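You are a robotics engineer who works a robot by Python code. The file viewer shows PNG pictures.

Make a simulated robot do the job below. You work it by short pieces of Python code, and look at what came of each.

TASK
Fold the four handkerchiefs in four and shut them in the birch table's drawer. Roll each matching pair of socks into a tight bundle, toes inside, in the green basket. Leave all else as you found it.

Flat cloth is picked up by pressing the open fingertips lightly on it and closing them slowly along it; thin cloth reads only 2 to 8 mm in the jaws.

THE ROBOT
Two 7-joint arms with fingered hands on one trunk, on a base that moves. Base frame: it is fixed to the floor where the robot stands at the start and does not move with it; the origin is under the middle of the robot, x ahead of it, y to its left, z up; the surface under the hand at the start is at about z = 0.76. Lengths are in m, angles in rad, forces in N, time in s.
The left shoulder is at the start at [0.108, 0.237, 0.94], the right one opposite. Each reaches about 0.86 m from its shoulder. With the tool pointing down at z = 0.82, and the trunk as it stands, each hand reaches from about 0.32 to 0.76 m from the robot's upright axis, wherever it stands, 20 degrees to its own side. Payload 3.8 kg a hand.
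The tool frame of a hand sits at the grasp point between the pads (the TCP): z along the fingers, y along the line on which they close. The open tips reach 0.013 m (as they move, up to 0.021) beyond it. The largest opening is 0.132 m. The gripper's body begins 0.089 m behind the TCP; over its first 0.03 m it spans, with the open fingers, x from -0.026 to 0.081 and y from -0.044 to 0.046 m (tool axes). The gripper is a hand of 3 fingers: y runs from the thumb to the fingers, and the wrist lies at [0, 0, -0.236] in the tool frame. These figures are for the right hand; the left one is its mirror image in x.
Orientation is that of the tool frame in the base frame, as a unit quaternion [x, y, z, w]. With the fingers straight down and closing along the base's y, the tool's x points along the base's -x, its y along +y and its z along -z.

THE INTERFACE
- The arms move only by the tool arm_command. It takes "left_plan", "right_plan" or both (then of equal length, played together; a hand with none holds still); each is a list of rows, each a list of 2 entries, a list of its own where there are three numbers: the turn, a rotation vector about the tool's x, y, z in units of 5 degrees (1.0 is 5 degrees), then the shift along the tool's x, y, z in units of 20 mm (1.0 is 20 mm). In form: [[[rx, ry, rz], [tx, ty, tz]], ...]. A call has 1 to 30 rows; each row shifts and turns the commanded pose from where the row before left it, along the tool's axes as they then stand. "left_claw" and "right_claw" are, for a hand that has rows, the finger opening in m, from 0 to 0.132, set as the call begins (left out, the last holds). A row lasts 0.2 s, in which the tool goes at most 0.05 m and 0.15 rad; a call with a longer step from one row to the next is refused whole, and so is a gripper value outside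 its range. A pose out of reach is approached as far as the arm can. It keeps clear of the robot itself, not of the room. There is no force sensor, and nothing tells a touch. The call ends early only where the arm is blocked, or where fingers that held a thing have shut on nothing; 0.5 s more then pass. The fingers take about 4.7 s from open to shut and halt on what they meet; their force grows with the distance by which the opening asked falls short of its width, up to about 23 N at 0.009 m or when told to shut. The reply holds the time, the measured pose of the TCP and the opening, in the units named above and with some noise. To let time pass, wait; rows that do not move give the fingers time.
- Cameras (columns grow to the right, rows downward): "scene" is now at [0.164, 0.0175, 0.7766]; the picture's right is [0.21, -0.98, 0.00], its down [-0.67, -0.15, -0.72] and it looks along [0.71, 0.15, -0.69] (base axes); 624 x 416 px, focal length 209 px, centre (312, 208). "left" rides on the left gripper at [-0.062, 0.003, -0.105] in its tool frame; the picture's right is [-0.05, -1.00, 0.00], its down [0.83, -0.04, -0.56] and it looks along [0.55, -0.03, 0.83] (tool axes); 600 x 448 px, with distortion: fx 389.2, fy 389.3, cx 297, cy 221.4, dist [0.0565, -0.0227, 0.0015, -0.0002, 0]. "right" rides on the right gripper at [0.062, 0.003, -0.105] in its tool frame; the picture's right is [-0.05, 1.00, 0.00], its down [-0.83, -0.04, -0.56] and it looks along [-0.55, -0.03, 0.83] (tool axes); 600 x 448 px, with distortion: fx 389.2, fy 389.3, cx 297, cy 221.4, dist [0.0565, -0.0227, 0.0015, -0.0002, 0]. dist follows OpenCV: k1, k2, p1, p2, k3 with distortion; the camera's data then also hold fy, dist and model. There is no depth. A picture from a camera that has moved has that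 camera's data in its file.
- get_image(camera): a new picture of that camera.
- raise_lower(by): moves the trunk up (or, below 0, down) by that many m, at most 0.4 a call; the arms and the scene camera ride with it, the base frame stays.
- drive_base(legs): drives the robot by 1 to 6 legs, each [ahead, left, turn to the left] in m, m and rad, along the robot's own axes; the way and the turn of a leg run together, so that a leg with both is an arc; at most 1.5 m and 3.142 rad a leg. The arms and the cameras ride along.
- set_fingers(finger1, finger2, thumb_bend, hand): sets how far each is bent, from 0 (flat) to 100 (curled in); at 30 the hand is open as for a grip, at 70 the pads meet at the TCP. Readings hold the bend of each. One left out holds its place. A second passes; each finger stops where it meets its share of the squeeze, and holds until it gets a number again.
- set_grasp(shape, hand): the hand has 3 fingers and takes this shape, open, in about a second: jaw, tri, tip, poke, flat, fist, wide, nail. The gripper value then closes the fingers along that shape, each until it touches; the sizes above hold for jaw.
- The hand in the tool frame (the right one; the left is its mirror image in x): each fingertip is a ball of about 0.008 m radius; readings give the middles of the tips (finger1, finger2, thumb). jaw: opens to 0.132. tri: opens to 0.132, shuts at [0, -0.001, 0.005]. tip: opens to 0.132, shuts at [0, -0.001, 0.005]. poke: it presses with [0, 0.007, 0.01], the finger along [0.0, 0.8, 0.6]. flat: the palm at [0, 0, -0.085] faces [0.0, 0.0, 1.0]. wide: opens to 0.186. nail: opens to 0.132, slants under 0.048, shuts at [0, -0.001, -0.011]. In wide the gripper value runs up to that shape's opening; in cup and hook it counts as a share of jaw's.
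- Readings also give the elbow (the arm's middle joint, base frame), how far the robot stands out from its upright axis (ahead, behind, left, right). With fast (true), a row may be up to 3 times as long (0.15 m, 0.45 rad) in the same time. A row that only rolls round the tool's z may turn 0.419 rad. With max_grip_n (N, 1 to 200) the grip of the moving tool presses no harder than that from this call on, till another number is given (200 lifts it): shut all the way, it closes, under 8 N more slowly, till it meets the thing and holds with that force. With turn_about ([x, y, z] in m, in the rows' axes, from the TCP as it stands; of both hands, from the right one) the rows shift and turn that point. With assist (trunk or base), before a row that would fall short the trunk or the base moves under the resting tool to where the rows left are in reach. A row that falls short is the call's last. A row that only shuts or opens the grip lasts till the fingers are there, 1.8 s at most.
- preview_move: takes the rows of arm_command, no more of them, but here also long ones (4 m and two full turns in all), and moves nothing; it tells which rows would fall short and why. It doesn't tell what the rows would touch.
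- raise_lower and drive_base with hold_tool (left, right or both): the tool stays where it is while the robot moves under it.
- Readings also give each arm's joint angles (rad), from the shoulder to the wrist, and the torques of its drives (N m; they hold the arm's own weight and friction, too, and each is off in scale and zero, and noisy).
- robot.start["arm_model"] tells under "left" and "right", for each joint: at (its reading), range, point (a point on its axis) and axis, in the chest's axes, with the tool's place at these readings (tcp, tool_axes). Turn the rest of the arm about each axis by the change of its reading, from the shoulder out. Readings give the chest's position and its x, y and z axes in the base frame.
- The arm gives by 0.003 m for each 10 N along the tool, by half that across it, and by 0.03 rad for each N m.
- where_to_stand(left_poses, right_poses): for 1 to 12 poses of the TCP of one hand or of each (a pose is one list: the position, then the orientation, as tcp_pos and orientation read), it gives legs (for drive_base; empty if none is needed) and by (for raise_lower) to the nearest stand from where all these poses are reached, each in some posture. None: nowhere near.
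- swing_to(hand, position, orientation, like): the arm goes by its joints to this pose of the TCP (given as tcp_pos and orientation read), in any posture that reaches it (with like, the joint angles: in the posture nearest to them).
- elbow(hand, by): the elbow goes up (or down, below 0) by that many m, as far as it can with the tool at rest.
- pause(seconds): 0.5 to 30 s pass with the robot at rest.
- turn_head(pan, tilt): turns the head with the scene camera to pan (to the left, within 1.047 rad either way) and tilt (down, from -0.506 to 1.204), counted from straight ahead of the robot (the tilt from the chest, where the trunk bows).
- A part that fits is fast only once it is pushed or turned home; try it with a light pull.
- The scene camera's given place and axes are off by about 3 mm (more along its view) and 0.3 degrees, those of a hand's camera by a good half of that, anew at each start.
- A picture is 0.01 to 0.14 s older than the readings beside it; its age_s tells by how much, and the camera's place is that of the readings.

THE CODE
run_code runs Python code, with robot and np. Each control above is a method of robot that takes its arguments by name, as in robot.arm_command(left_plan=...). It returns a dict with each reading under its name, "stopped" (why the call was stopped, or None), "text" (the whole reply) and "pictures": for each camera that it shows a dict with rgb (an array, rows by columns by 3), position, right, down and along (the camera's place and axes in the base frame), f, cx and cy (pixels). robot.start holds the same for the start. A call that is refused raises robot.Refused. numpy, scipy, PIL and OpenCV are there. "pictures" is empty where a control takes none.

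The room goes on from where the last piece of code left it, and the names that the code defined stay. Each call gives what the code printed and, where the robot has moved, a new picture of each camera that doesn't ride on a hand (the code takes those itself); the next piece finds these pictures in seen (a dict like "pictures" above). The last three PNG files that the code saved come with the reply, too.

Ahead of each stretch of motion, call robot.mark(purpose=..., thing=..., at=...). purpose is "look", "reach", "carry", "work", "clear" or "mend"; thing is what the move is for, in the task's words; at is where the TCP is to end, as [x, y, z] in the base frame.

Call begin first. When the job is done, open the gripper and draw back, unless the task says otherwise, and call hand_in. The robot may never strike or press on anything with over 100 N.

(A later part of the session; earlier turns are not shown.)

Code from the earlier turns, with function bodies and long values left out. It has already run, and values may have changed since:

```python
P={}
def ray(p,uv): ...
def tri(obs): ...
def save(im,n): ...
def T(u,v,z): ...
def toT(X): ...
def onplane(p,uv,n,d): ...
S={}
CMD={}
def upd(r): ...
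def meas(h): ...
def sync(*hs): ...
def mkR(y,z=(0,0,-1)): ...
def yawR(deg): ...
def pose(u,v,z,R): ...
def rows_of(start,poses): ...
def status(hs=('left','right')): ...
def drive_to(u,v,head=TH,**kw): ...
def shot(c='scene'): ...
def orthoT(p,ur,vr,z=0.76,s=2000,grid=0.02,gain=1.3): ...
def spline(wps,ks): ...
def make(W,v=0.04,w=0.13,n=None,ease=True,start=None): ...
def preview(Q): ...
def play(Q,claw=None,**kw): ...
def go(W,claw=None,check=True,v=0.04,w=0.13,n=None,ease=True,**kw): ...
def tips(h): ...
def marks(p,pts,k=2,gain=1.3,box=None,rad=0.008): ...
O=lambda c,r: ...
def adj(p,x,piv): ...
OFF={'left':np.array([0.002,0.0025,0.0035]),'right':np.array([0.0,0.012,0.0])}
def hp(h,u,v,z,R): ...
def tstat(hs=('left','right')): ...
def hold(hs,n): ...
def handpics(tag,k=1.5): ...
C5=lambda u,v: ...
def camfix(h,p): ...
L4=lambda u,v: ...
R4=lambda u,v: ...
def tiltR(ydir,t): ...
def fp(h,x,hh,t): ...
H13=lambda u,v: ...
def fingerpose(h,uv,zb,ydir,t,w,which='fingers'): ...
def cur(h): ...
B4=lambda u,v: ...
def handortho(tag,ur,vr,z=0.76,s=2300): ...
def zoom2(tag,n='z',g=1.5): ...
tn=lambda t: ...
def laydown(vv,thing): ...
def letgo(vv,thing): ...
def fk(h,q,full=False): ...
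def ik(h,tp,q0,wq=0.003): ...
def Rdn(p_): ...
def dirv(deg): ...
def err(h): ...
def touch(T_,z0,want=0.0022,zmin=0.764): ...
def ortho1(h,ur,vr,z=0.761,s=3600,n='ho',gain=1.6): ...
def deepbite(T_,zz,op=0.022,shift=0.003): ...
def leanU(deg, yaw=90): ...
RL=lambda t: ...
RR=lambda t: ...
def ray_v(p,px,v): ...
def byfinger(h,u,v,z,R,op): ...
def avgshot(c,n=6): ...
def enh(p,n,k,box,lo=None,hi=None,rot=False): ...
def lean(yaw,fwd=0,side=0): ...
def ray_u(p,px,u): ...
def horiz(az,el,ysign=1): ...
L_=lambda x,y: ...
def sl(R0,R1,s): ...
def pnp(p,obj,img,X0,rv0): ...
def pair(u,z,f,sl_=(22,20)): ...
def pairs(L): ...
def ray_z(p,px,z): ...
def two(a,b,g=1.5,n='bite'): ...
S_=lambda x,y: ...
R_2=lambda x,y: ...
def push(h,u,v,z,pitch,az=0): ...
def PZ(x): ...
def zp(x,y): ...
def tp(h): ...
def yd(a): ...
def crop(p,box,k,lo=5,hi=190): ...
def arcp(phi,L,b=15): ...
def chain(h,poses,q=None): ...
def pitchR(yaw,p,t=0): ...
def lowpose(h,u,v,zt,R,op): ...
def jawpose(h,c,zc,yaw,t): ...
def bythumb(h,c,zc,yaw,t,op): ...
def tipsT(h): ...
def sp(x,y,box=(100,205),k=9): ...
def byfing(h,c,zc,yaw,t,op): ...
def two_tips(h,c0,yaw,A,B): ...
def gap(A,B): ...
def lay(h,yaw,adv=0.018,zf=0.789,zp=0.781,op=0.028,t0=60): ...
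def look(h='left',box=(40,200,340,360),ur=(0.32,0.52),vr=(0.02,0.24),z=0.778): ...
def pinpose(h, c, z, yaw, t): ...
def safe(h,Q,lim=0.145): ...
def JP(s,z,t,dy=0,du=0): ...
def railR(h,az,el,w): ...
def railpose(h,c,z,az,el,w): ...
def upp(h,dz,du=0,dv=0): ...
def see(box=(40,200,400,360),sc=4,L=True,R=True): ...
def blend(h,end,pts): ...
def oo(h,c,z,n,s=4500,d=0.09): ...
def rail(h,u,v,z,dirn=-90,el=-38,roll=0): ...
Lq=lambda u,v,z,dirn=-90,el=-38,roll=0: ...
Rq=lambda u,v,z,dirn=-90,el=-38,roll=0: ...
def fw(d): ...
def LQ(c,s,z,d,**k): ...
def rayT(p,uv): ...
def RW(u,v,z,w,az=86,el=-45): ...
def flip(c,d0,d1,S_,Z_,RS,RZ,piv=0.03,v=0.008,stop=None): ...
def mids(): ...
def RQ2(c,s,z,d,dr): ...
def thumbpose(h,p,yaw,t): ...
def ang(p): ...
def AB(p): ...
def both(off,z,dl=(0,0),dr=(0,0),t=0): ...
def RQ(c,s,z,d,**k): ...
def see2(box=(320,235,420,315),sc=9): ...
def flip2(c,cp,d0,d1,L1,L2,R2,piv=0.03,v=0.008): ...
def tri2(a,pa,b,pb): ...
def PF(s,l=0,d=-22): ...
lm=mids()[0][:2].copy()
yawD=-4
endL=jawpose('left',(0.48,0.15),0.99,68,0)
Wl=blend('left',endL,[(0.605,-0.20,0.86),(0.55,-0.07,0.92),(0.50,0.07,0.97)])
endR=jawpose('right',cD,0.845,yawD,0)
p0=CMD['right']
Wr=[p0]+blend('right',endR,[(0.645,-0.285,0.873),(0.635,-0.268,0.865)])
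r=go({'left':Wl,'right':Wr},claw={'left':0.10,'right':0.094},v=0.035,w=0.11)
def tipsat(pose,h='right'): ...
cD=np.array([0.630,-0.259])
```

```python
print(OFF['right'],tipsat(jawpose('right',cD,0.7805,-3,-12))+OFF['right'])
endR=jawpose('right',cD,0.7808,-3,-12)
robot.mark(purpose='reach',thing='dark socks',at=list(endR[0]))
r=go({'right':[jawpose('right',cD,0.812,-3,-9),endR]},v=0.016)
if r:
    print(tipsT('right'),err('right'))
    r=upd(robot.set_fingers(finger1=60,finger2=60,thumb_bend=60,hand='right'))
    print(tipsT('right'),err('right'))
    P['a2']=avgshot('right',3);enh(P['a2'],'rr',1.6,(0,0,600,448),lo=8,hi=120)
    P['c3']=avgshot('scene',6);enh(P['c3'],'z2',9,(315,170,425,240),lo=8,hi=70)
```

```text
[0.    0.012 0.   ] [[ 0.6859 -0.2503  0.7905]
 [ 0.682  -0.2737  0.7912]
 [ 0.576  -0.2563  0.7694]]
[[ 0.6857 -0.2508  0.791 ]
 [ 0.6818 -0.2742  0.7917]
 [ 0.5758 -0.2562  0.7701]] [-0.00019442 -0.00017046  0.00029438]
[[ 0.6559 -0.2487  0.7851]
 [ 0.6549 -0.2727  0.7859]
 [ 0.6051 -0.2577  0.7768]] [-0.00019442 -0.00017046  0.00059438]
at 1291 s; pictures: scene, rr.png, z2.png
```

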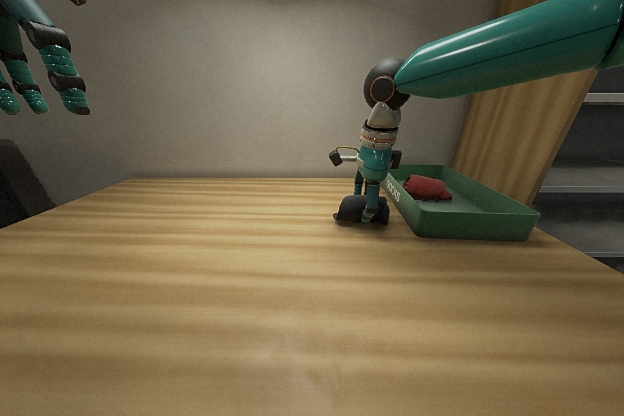

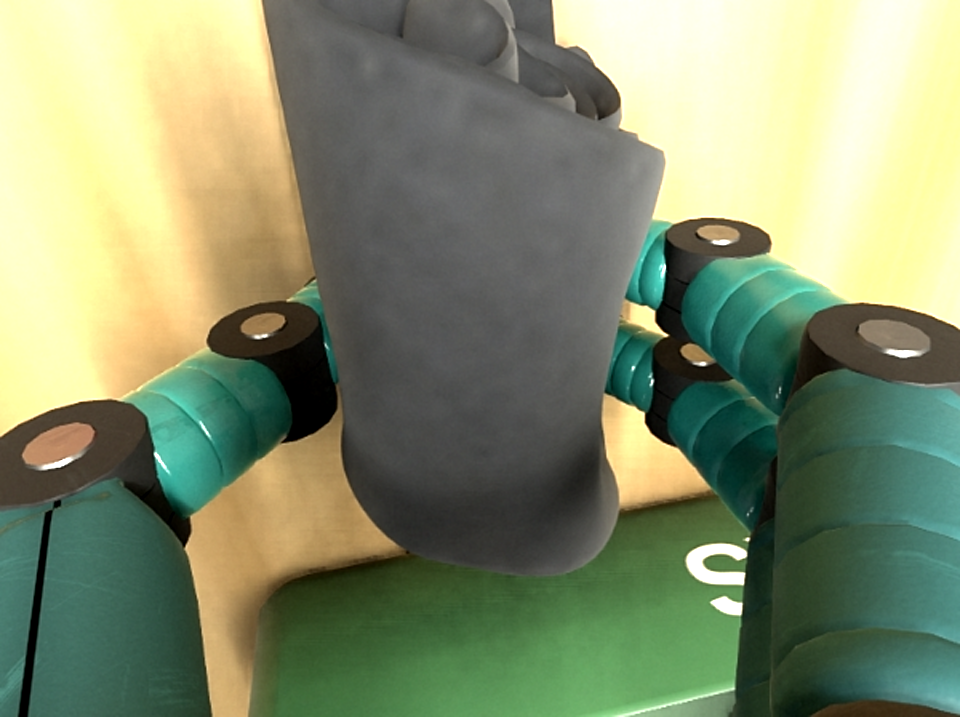

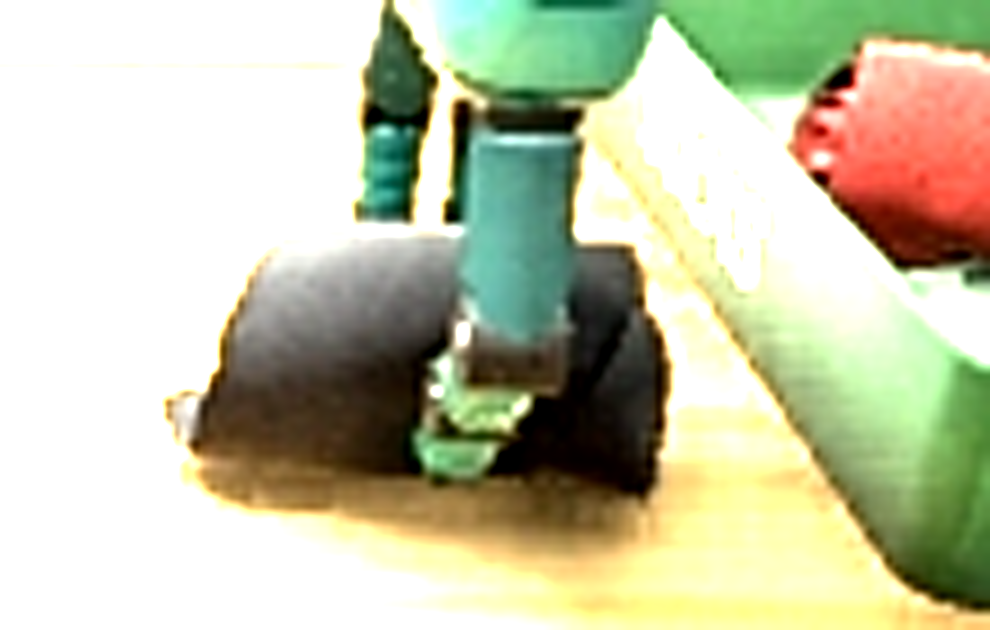

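```python
endR=jawpose('right',(0.636,-0.259),0.90,-3,-6)
robot.mark(purpose='carry',thing='dark socks',at=list(endR[0]))
r=go({'right':[jawpose('right',cD,0.81,-3,-12),endR]},v=0.012)
if r:
    print(tipsT('right'),err('right'))
    P['a2']=avgshot('right',3);enh(P['a2'],'rr',1.6,(0,0,600,448),lo=8,hi=120)
    P['c3']=avgshot('scene',6);enh(P['c3'],'z2',7,(315,110,445,240),lo=8,hi=110)
    P['a']=avgshot('left',2);enh(P['a'],'ll',1.4,(0,0,600,448),lo=8,hi=200)
```

```text
[[ 0.6619 -0.2494  0.9028]
 [ 0.6601 -0.2733  0.9024]
 [ 0.6108 -0.258   0.8981]] [-0.00010775 -0.00057453  0.00027239]
at 1294 s; pictures: scene, rr.png, z2.png, ll.png
```

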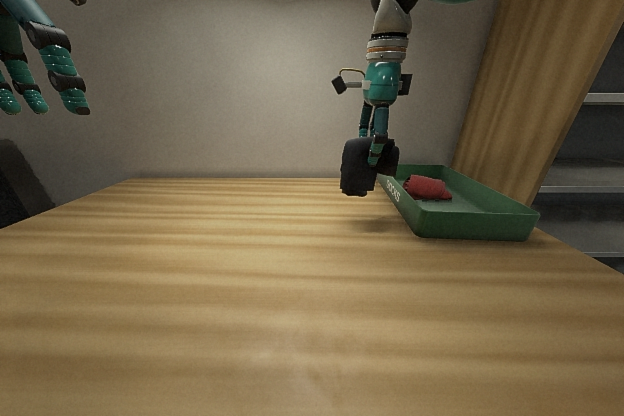

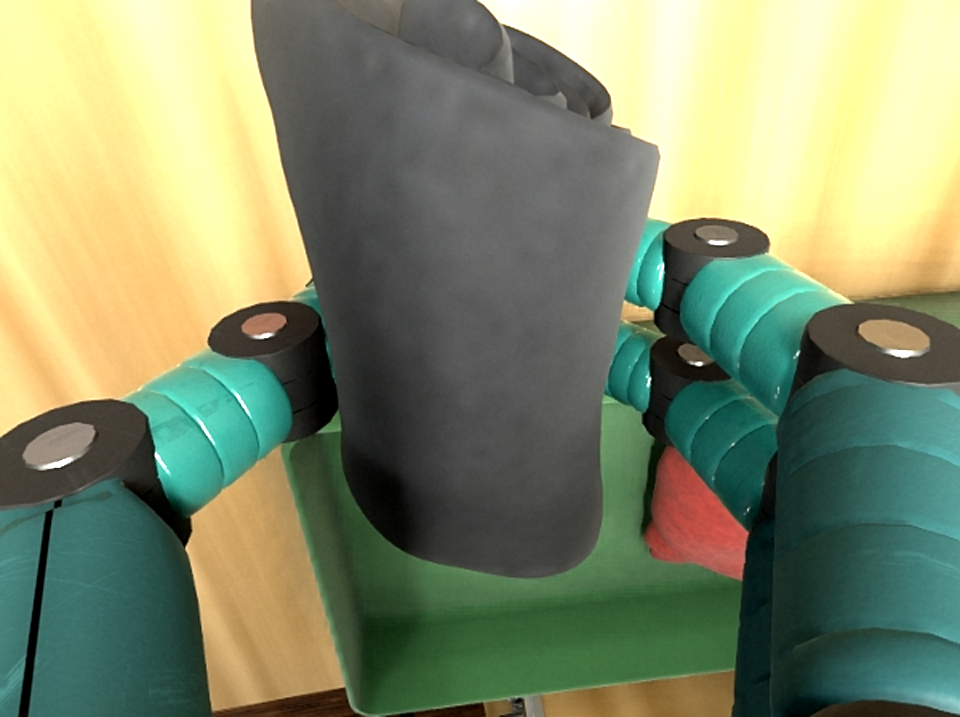

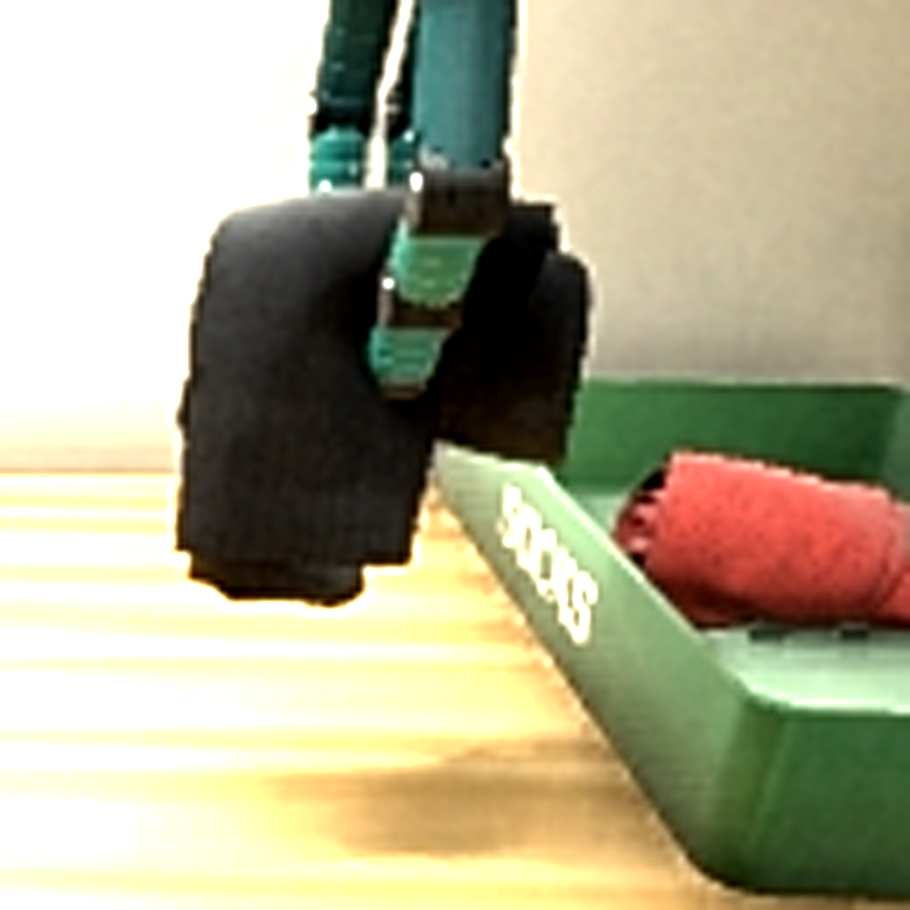

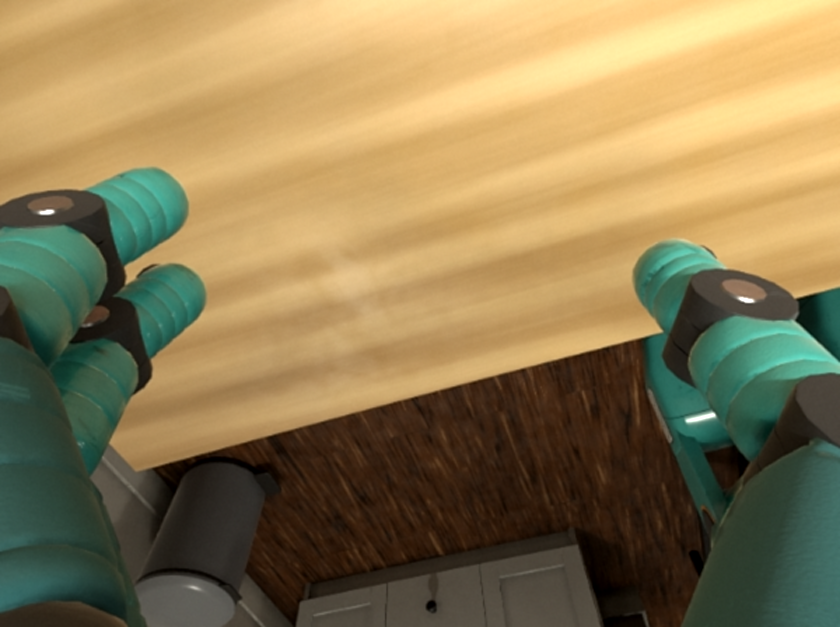

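```python
def ray_u(p,px,u):
    d=toT(ray(p,px)[0]);o=toT(p['position']);return o+d*(u-o[0])/d[0]
f=lambda x,y:(315+x/7-0.5,110+y/7-0.5)
for n_,px,u in [('thumb',f(405,360),0.605),('tail',f(280,602),0.615),('tail2',f(400,562),0.612),('tailfar',f(180,548),0.612),('nearbot',f(560,460),0.625),('nearend',f(590,290),0.615),('top',f(330,195),0.63)]:
    print(n_,np.round(ray_u(P['c3'],px,u),3))
im=orthoT(P['c3'],(0.52,0.90),(-0.62,-0.30),s=2400,z=0.765,gain=1.8);save(im,'os')
oo('right',(0.66,-0.44),0.765,'or',s=2600,d=0.15)
```

```text
thumb [ 0.605 -0.258  0.899]
tail [ 0.615 -0.233  0.826]
tail2 [ 0.612 -0.266  0.84 ]
tailfar [ 0.612 -0.202  0.844]
nearbot [ 0.625 -0.311  0.866]
nearend [ 0.615 -0.307  0.916]
top [ 0.63  -0.239  0.938]
at 1294 s; pictures: os.png, or.png
```

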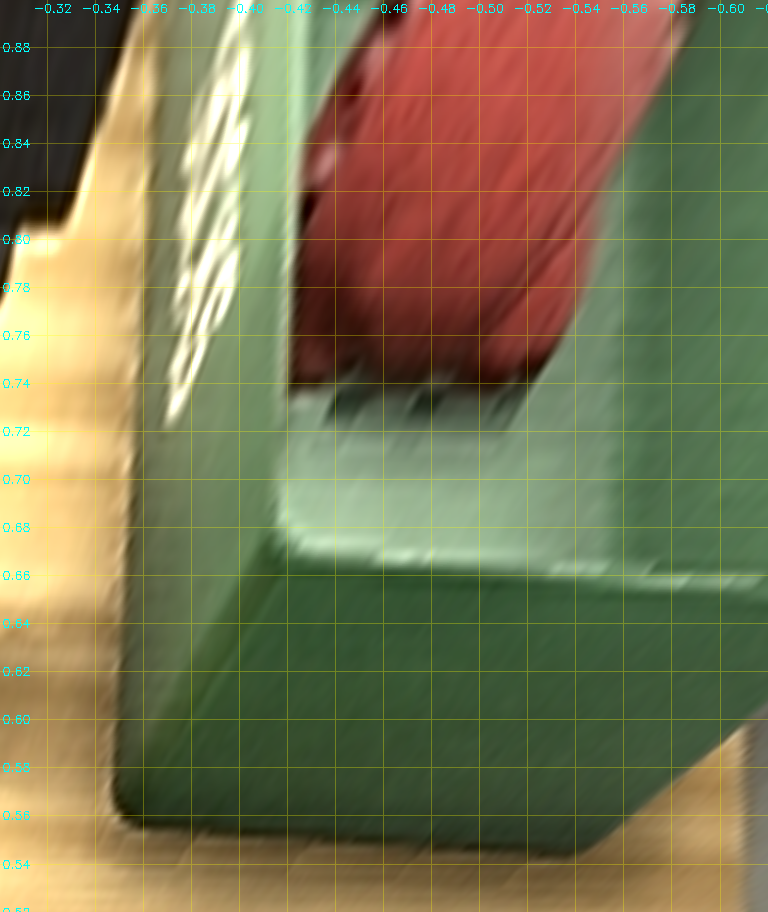

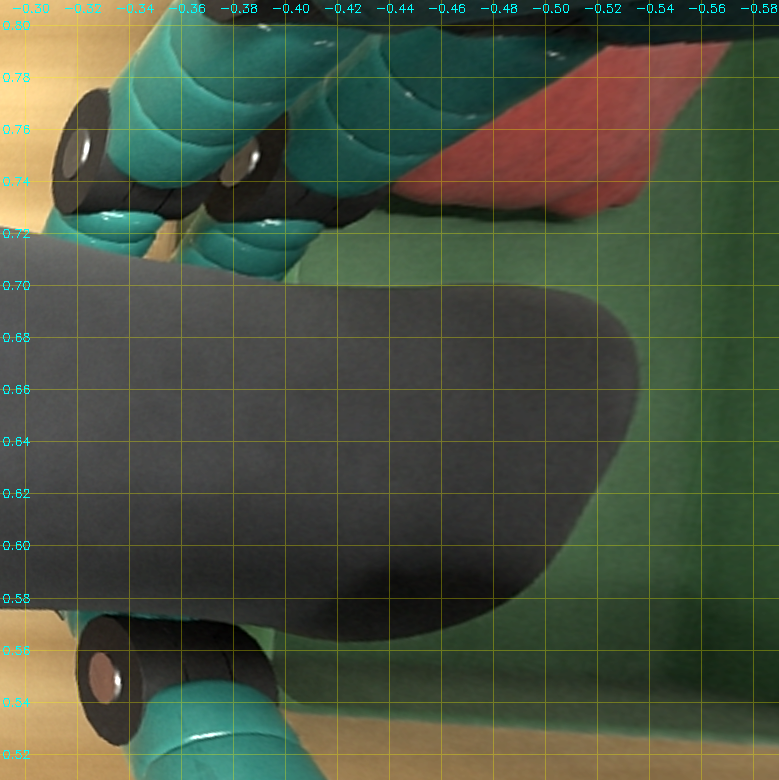

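```python
vD=-0.452;yw=-3
W1=[jawpose('right',(0.645,-0.30),0.918,yw,-7),jawpose('right',(0.665,-0.40),0.922,yw,-10),jawpose('right',(0.680,-0.447),0.895,yw,-12),jawpose('right',(0.682,vD),0.845,yw,-12)]
W2=[jawpose('right',(0.679,vD),0.832,yw,-11),jawpose('right',(0.669,vD),0.818,yw,-9),jawpose('right',(0.655,vD),0.804,yw,-5),jawpose('right',(0.643,vD),0.793,yw,-1),jawpose('right',(0.636,vD),0.785,yw,2)]
robot.mark(purpose='carry',thing='dark socks',at=list(W2[-1][0]))
t=preview(make({'right':W1+W2},0.03));print(t[:600])
if 'every row is in reach' in t:
    r=go({'right':W1},v=0.018)
    P['c3']=avgshot('scene',6);enh(P['c3'],'z1',7,(385,140,515,250),lo=8,hi=110)
    r=go({'right':W2},v=0.006)
    print(tipsT('right'),err('right'))
    P['a2']=avgshot('right',3);enh(P['a2'],'rr',1.6,(0,0,600,448),lo=8,hi=120)
    P['c3']=avgshot('scene',6);enh(P['c3'],'z2',7,(385,140,515,250),lo=8,hi=110)
```

```text
every row is in reach
right fingertips at the last pose, as now bent (base frame): [[0.578, -0.555, 0.784], [0.572, -0.579, 0.784], [0.525, -0.556, 0.787]]
[[ 0.6611 -0.4414  0.7847]
 [ 0.6593 -0.4654  0.7843]
 [ 0.6099 -0.4504  0.7871]] [-0.00097538  0.00021031  0.00072019]
at 1301 s; pictures: scene, z1.png, rr.png, z2.png
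```

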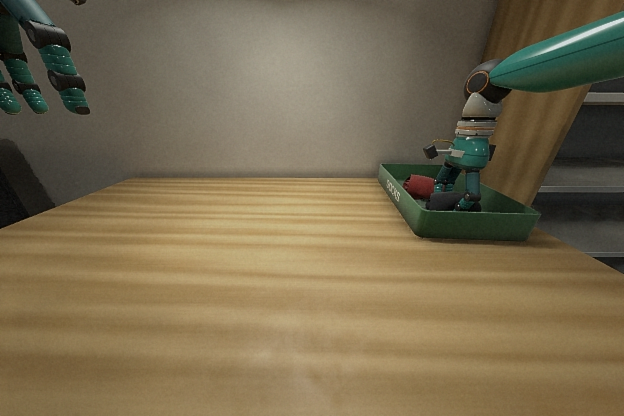

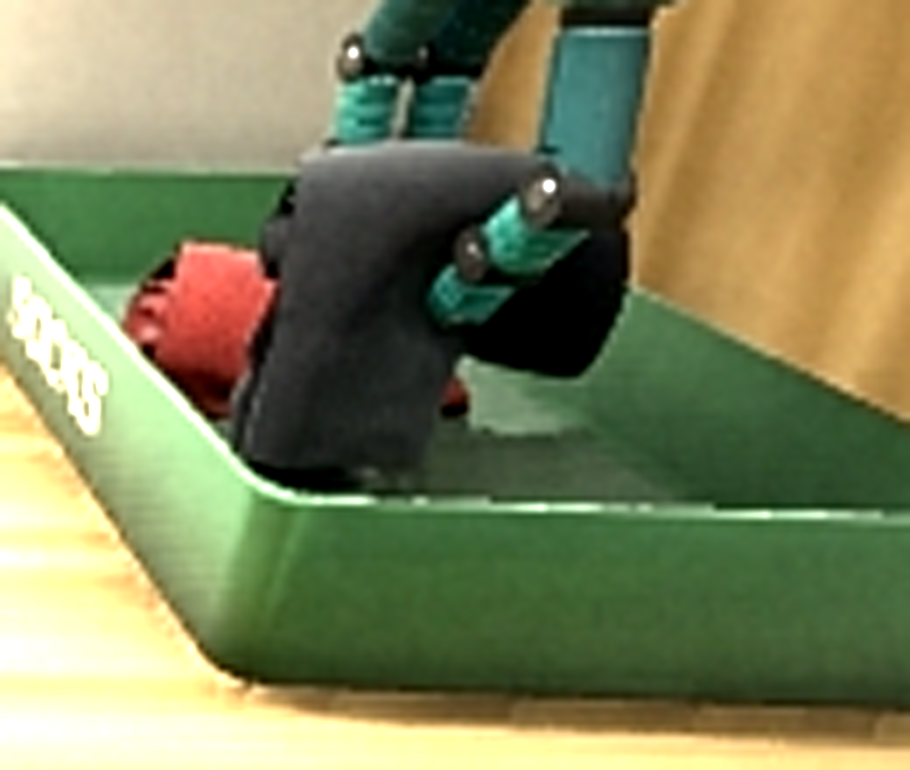

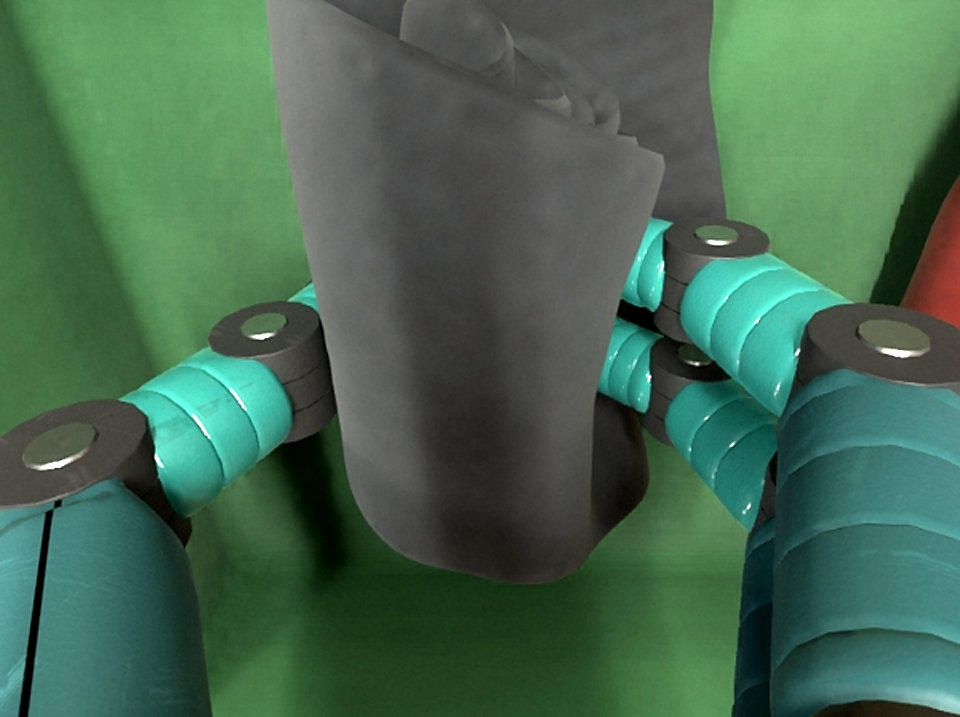

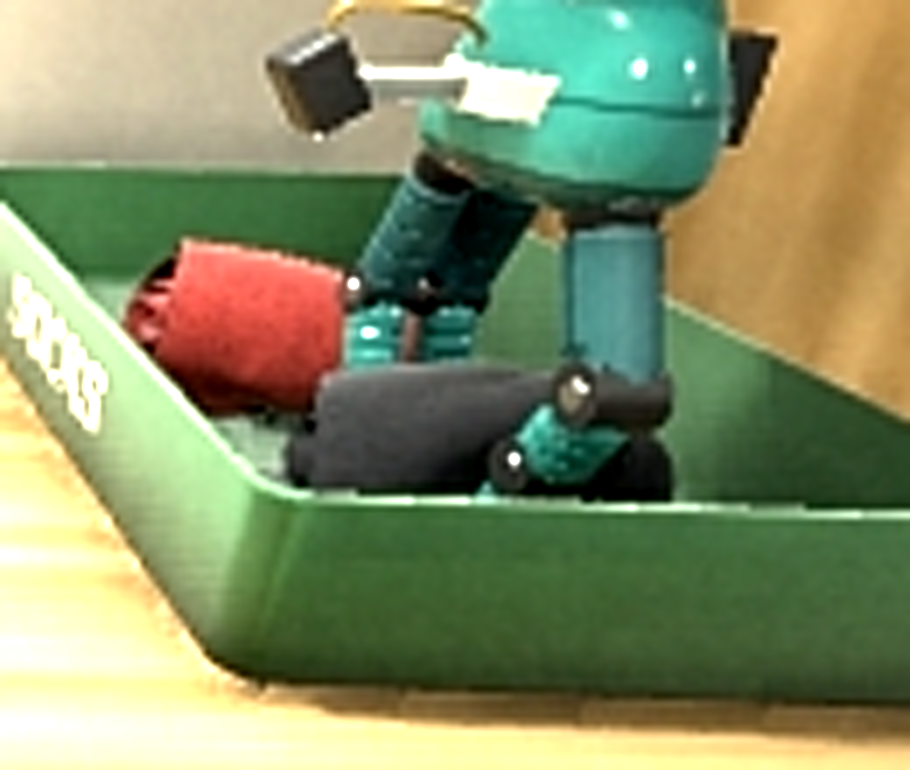

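```python
oo('right',(0.65,-0.45),0.767,'or',s=4000,d=0.10)
for t_,u_ in [(10,0.643),(16,0.648),(22,0.652)]:
    print(t_,preview(make({'right':[jawpose('right',(u_,vD),0.785,yw,t_)]},0.03))[:140])
print({k:v for k,v in S.items() if 'right' in k and ('bend' in k or 'finger' in k or 'open' in k)} if isinstance(S,dict) else '')
```

```text
10 every row is in reach
right fingertips at the last pose, as now bent (base frame): [[0.584, -0.557, 0.781], [0.579, -0.58, 0.781], [0.533, -
16 every row is in reach
right fingertips at the last pose, as now bent (base frame): [[0.589, -0.557, 0.778], [0.583, -0.581, 0.778], [0.538, 
22 right hand would fall short: row 4 (row 4: the arm is stretched; short by 0.004 m and 0.07 rad; the last pose is in reach with the trunk mov
{'right_opening': 0.0376, 'right_bend': [60.0, 60.0, 59.0], 'right_fingertips': [[0.0117, 0.025, 0.0047], [-0.0123, 0.0245, 0.0051], [0.0001, -0.0257, 0.0039]]}
at 1301 s; pictures: scene, or.png
```

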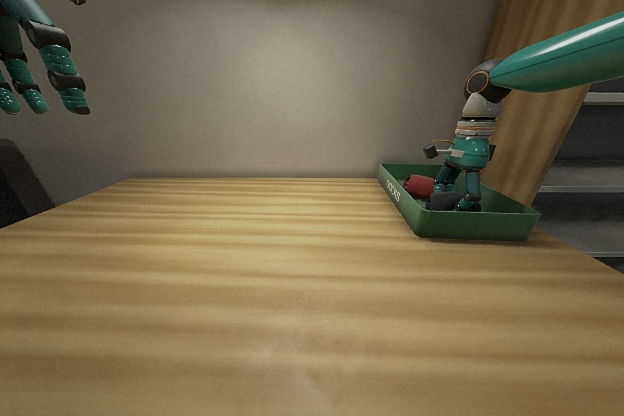

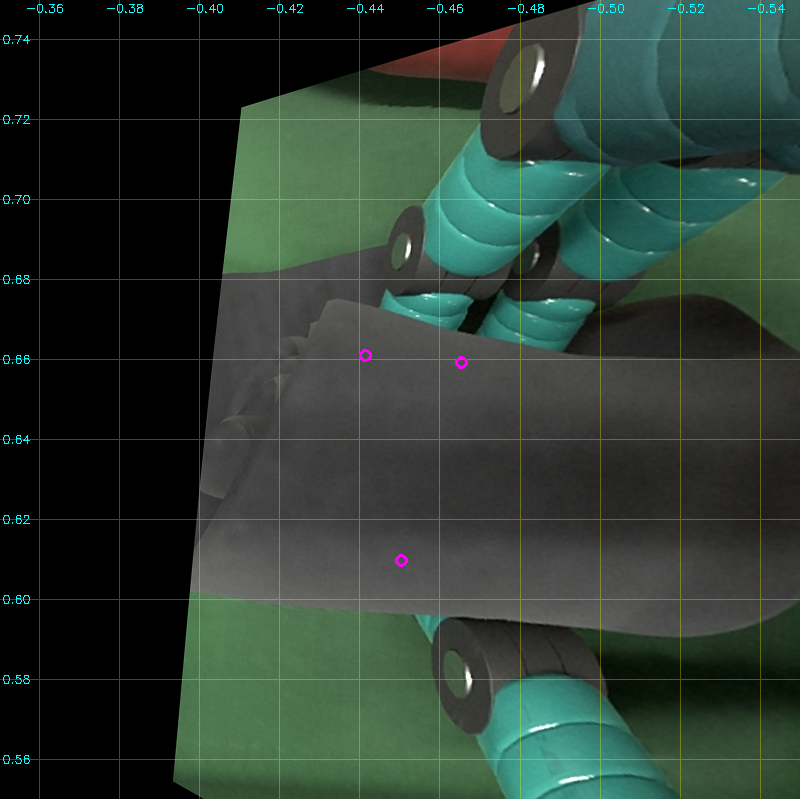

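```python
robot.mark(purpose='clear',thing='dark socks',at=list(CMD['right'][0]))
r=upd(robot.set_fingers(finger1=42,finger2=42,hand='right'))
print(tipsT('right'),S['right_bend'])
P['a2']=avgshot('right',3);enh(P['a2'],'rr',1.6,(0,0,600,448),lo=8,hi=120)
P['c3']=avgshot('scene',6);enh(P['c3'],'z2',7,(385,140,515,250),lo=8,hi=110)
oo('right',(0.65,-0.45),0.785,'or',s=4000,d=0.10)
```

```text
[[ 0.6893 -0.4421  0.7837]
 [ 0.6886 -0.4667  0.783 ]
 [ 0.6098 -0.4505  0.7871]] [43.0, 42.0, 59.0]
at 1303 s; pictures: scene, rr.png, z2.png, or.png
```

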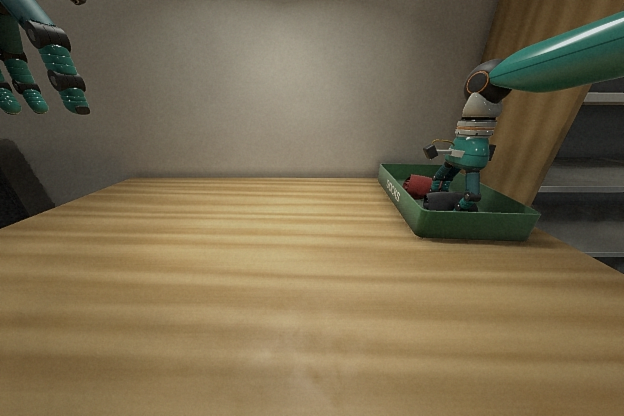

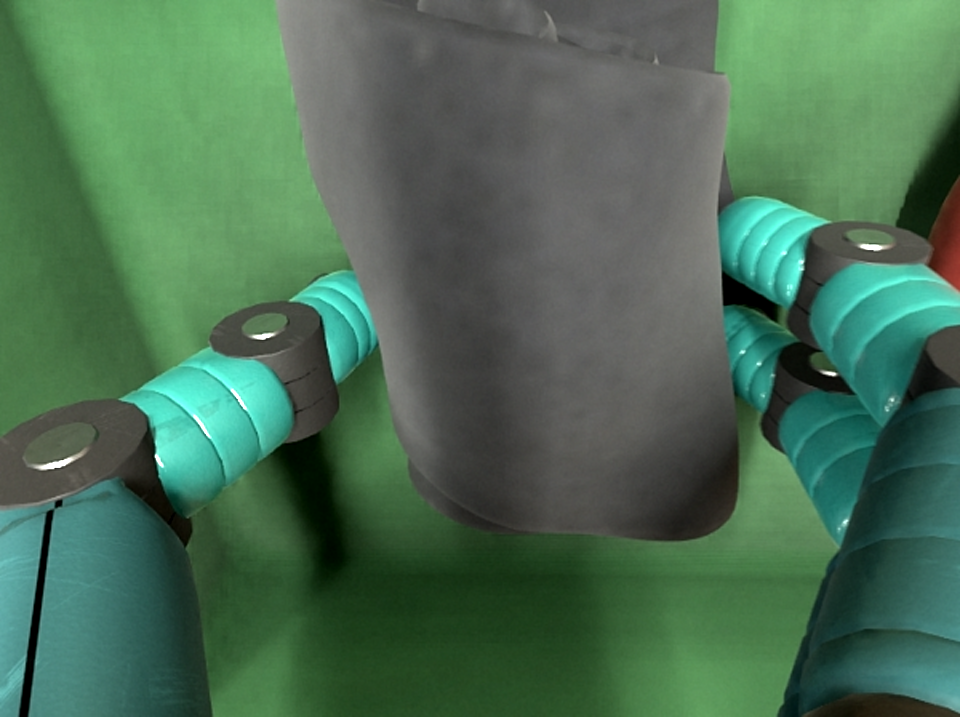

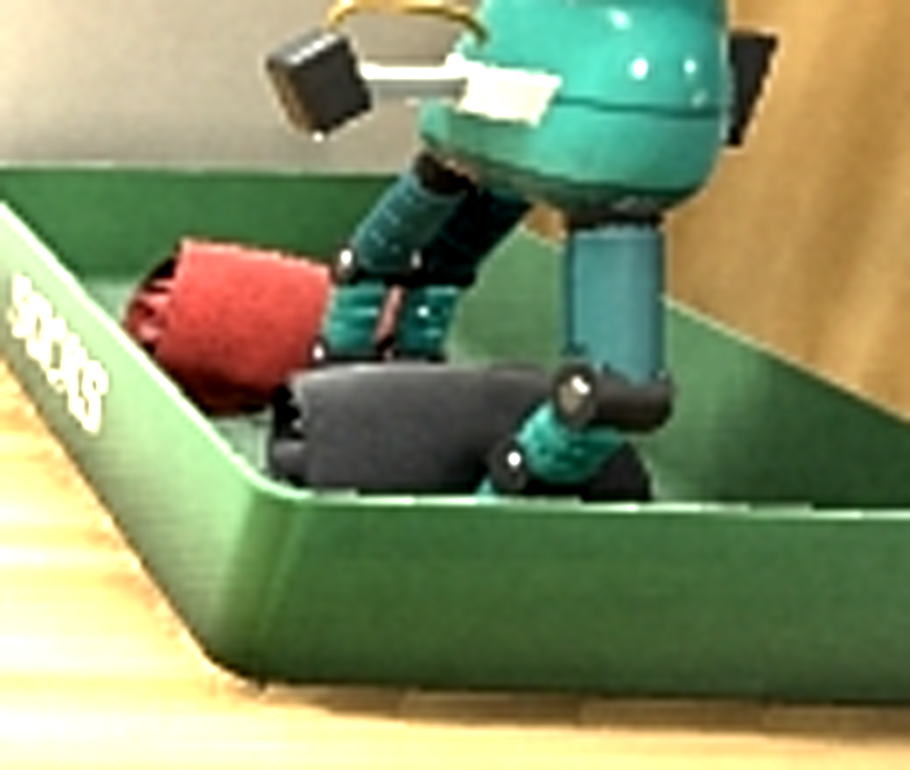

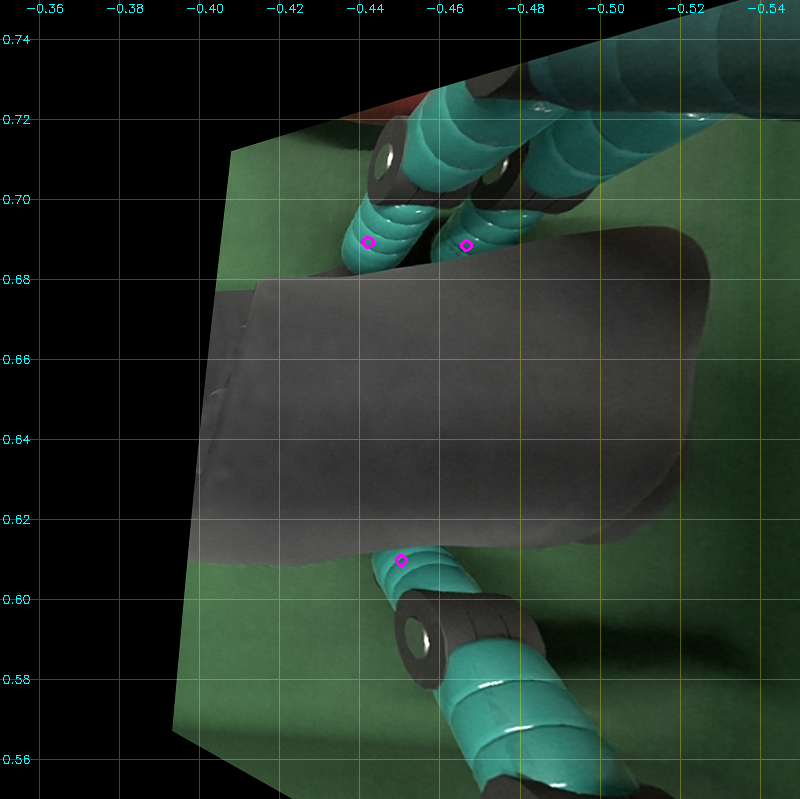

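```python
TH_=np.array(S['right_fingertips'][2]);vT=tipsT('right')[2][1]
path=[(0.617,0.792,0),(0.626,0.801,-6),(0.638,0.809,-13),(0.651,0.812,-19),(0.661,0.809,-22)]
W=[thumbpose('right',(u_,vT,z_),yw,t_) for u_,z_,t_ in path]
print([np.round(tipsat(p)[0]+OFF['right'],3) for p in W])
robot.mark(purpose='work',thing='dark socks',at=list(W[-1][0]))
r=go({'right':W},v=0.005,w=0.05)
print(tipsT('right'),err('right'))
P['a2']=avgshot('right',3);enh(P['a2'],'rr',1.6,(0,0,600,448),lo=8,hi=120)
P['c3']=avgshot('scene',6);enh(P['c3'],'z2',7,(385,140,515,250),lo=8,hi=110)
oo('right',(0.67,-0.45),0.785,'or',s=4000,d=0.10)
```

```text
[array([ 0.696, -0.442,  0.791]), array([ 0.705, -0.442,  0.808]), array([ 0.716, -0.442,  0.826]), array([ 0.726, -0.442,  0.837]), array([ 0.735, -0.442,  0.838])]
[[ 0.7346 -0.4421  0.8383]
 [ 0.7334 -0.4661  0.8378]
 [ 0.6596 -0.45    0.8099]] [-0.00130712  0.00046254  0.00075659]
at 1306 s; pictures: scene, rr.png, z2.png, or.png
```

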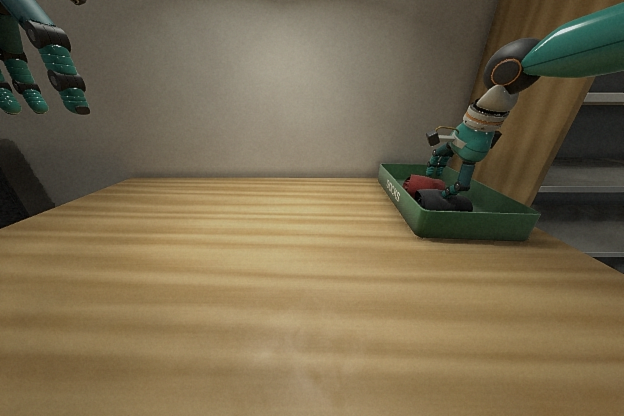

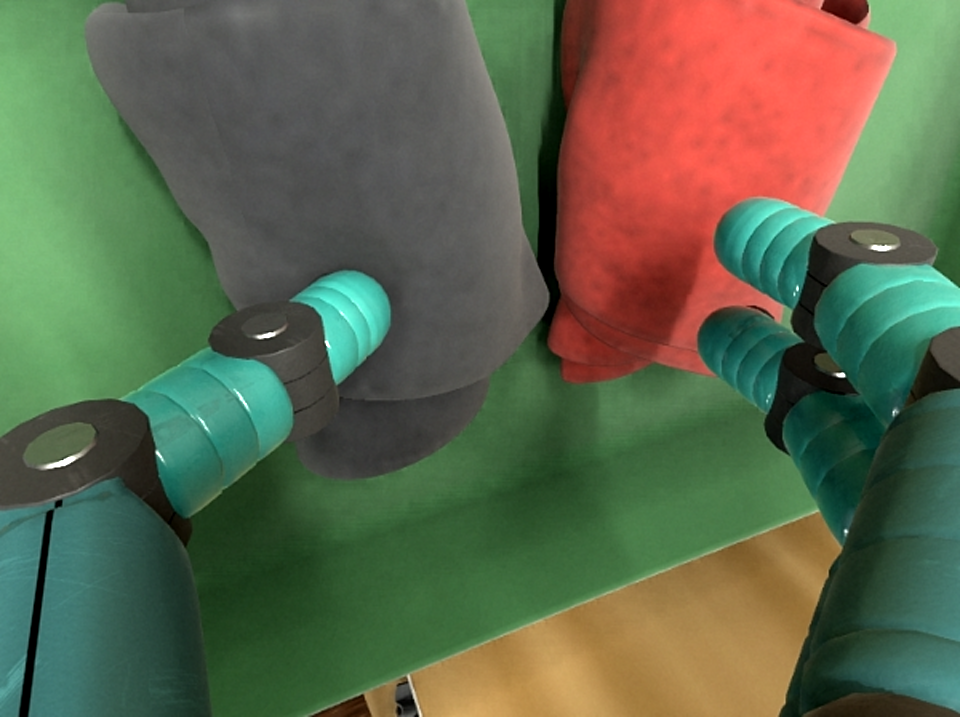

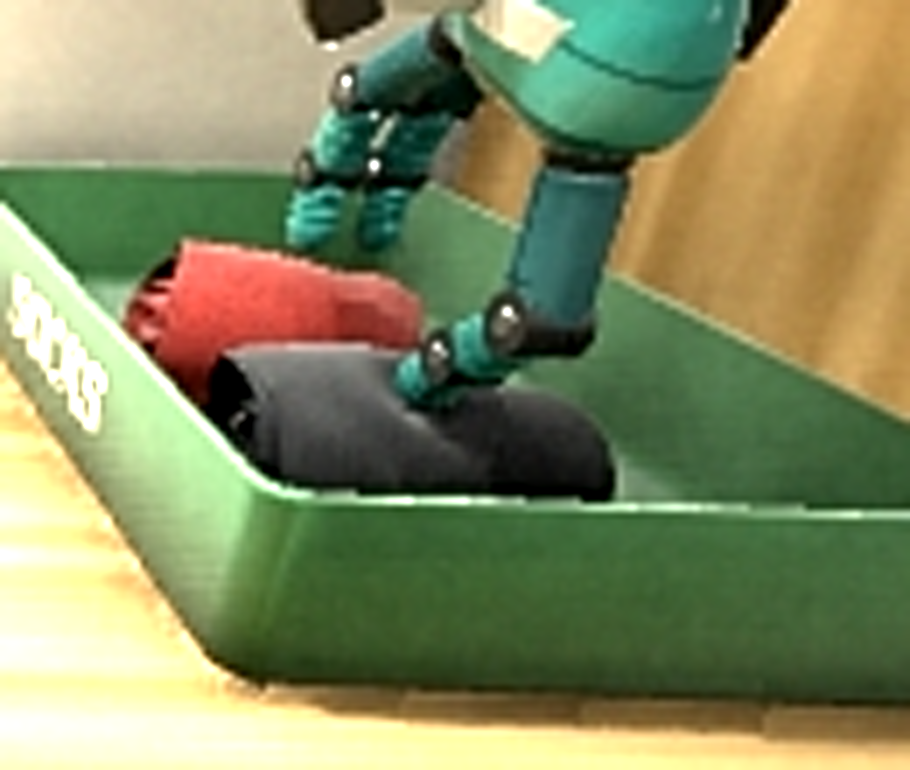

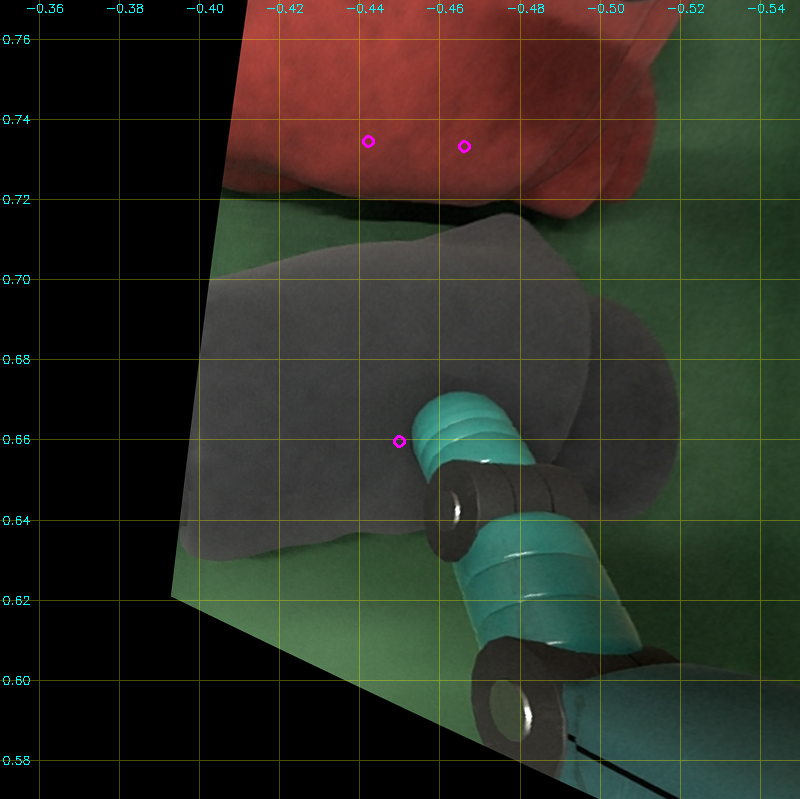

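```python
W=[thumbpose('right',(0.662,vT,0.820),yw,-22),thumbpose('right',(0.660,vT,0.835),yw,-22)]
W2=[thumbpose('right',(0.635,vT,0.89),yw,-15)]
robot.mark(purpose='clear',thing='dark socks',at=list(W2[-1][0]))
r=go({'right':W},v=0.004,w=0.05)
r=go({'right':W2},claw={'right':0.10},v=0.02,w=0.08)
print(tipsT('right'),err('right'))
P['a2']=avgshot('right',3);enh(P['a2'],'rr',1.6,(0,0,600,448),lo=8,hi=140)
P['c3']=avgshot('scene',6);enh(P['c3'],'z2',7,(385,140,515,250),lo=8,hi=110)
oo('right',(0.69,-0.46),0.785,'or',s=3200,d=0.125)
```

```text
[[ 0.7153 -0.4432  0.912 ]
 [ 0.7139 -0.4667  0.911 ]
 [ 0.6019 -0.4492  0.8817]] [-0.00106714 -0.0001634   0.00058124]
at 1310 s; pictures: scene, rr.png, z2.png, or.png
```

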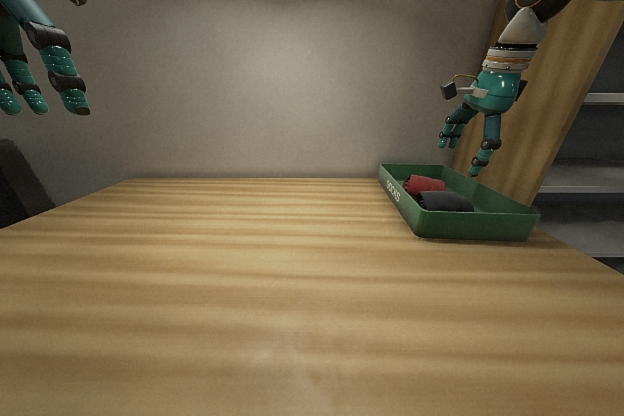

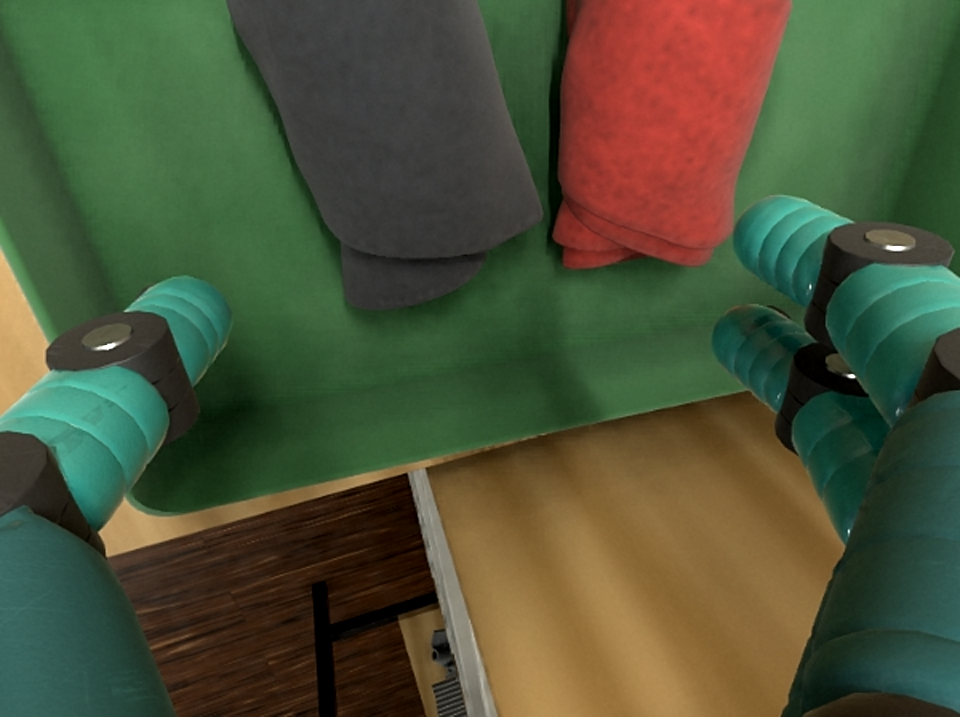

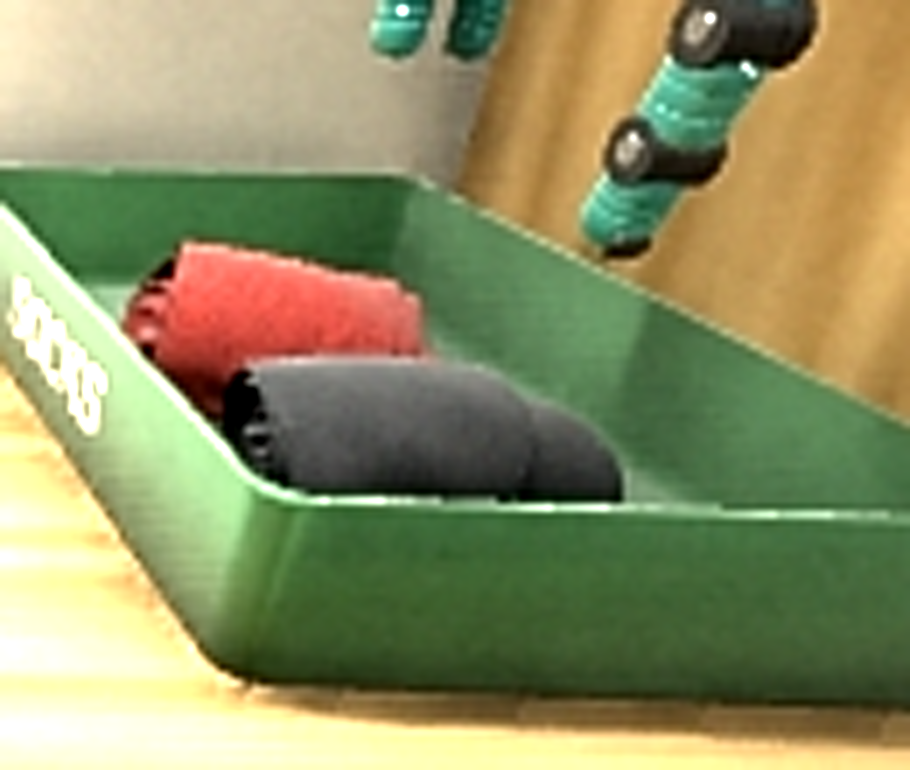

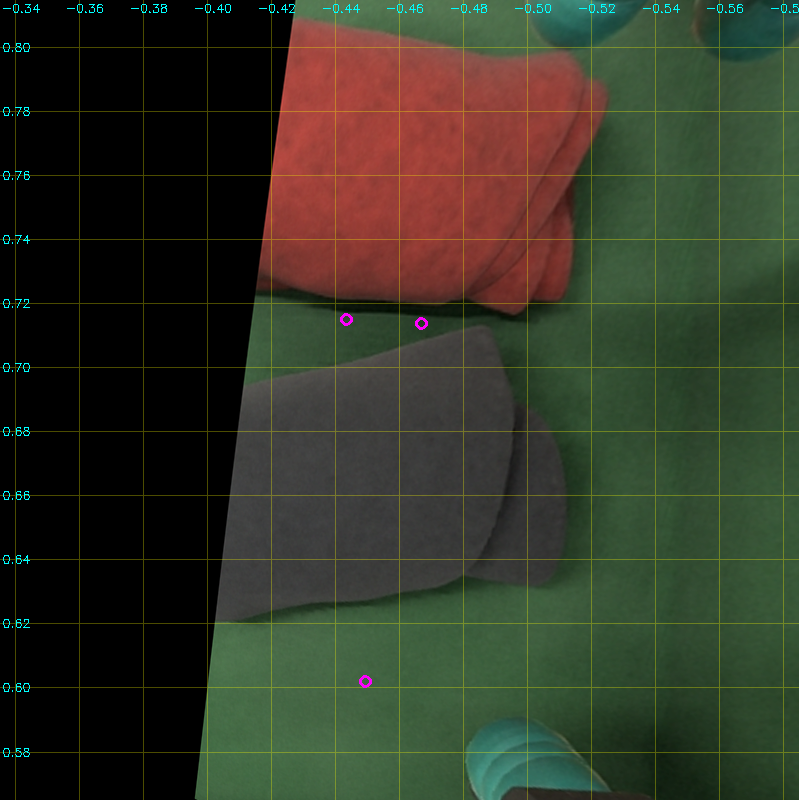

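```python
endR=jawpose('right',(0.52,-0.33),0.99,-8,-22)
robot.mark(purpose='clear',thing='green basket',at=list(endR[0]))
r=go({'right':blend('right',endR,[(0.60,-0.40,0.95)])},v=0.035)
print(tipsT('right'),S['left_opening'],S['right_opening'])
P['a2']=avgshot('right',3);enh(P['a2'],'rr',1.6,(0,0,600,448),lo=8,hi=170)
P['c3']=avgshot('scene',6);enh(P['c3'],'z2',5,(365,145,555,255),lo=8,hi=130)
oo('right',(0.71,-0.46),0.785,'or',s=2200,d=0.18)
```

```text
[[ 0.5737 -0.3252  1.0122]
 [ 0.5703 -0.3485  1.0112]
 [ 0.4647 -0.3218  0.9685]] 0.0996 0.0976
at 1312 s; pictures: scene, rr.png, z2.png, or.png
```

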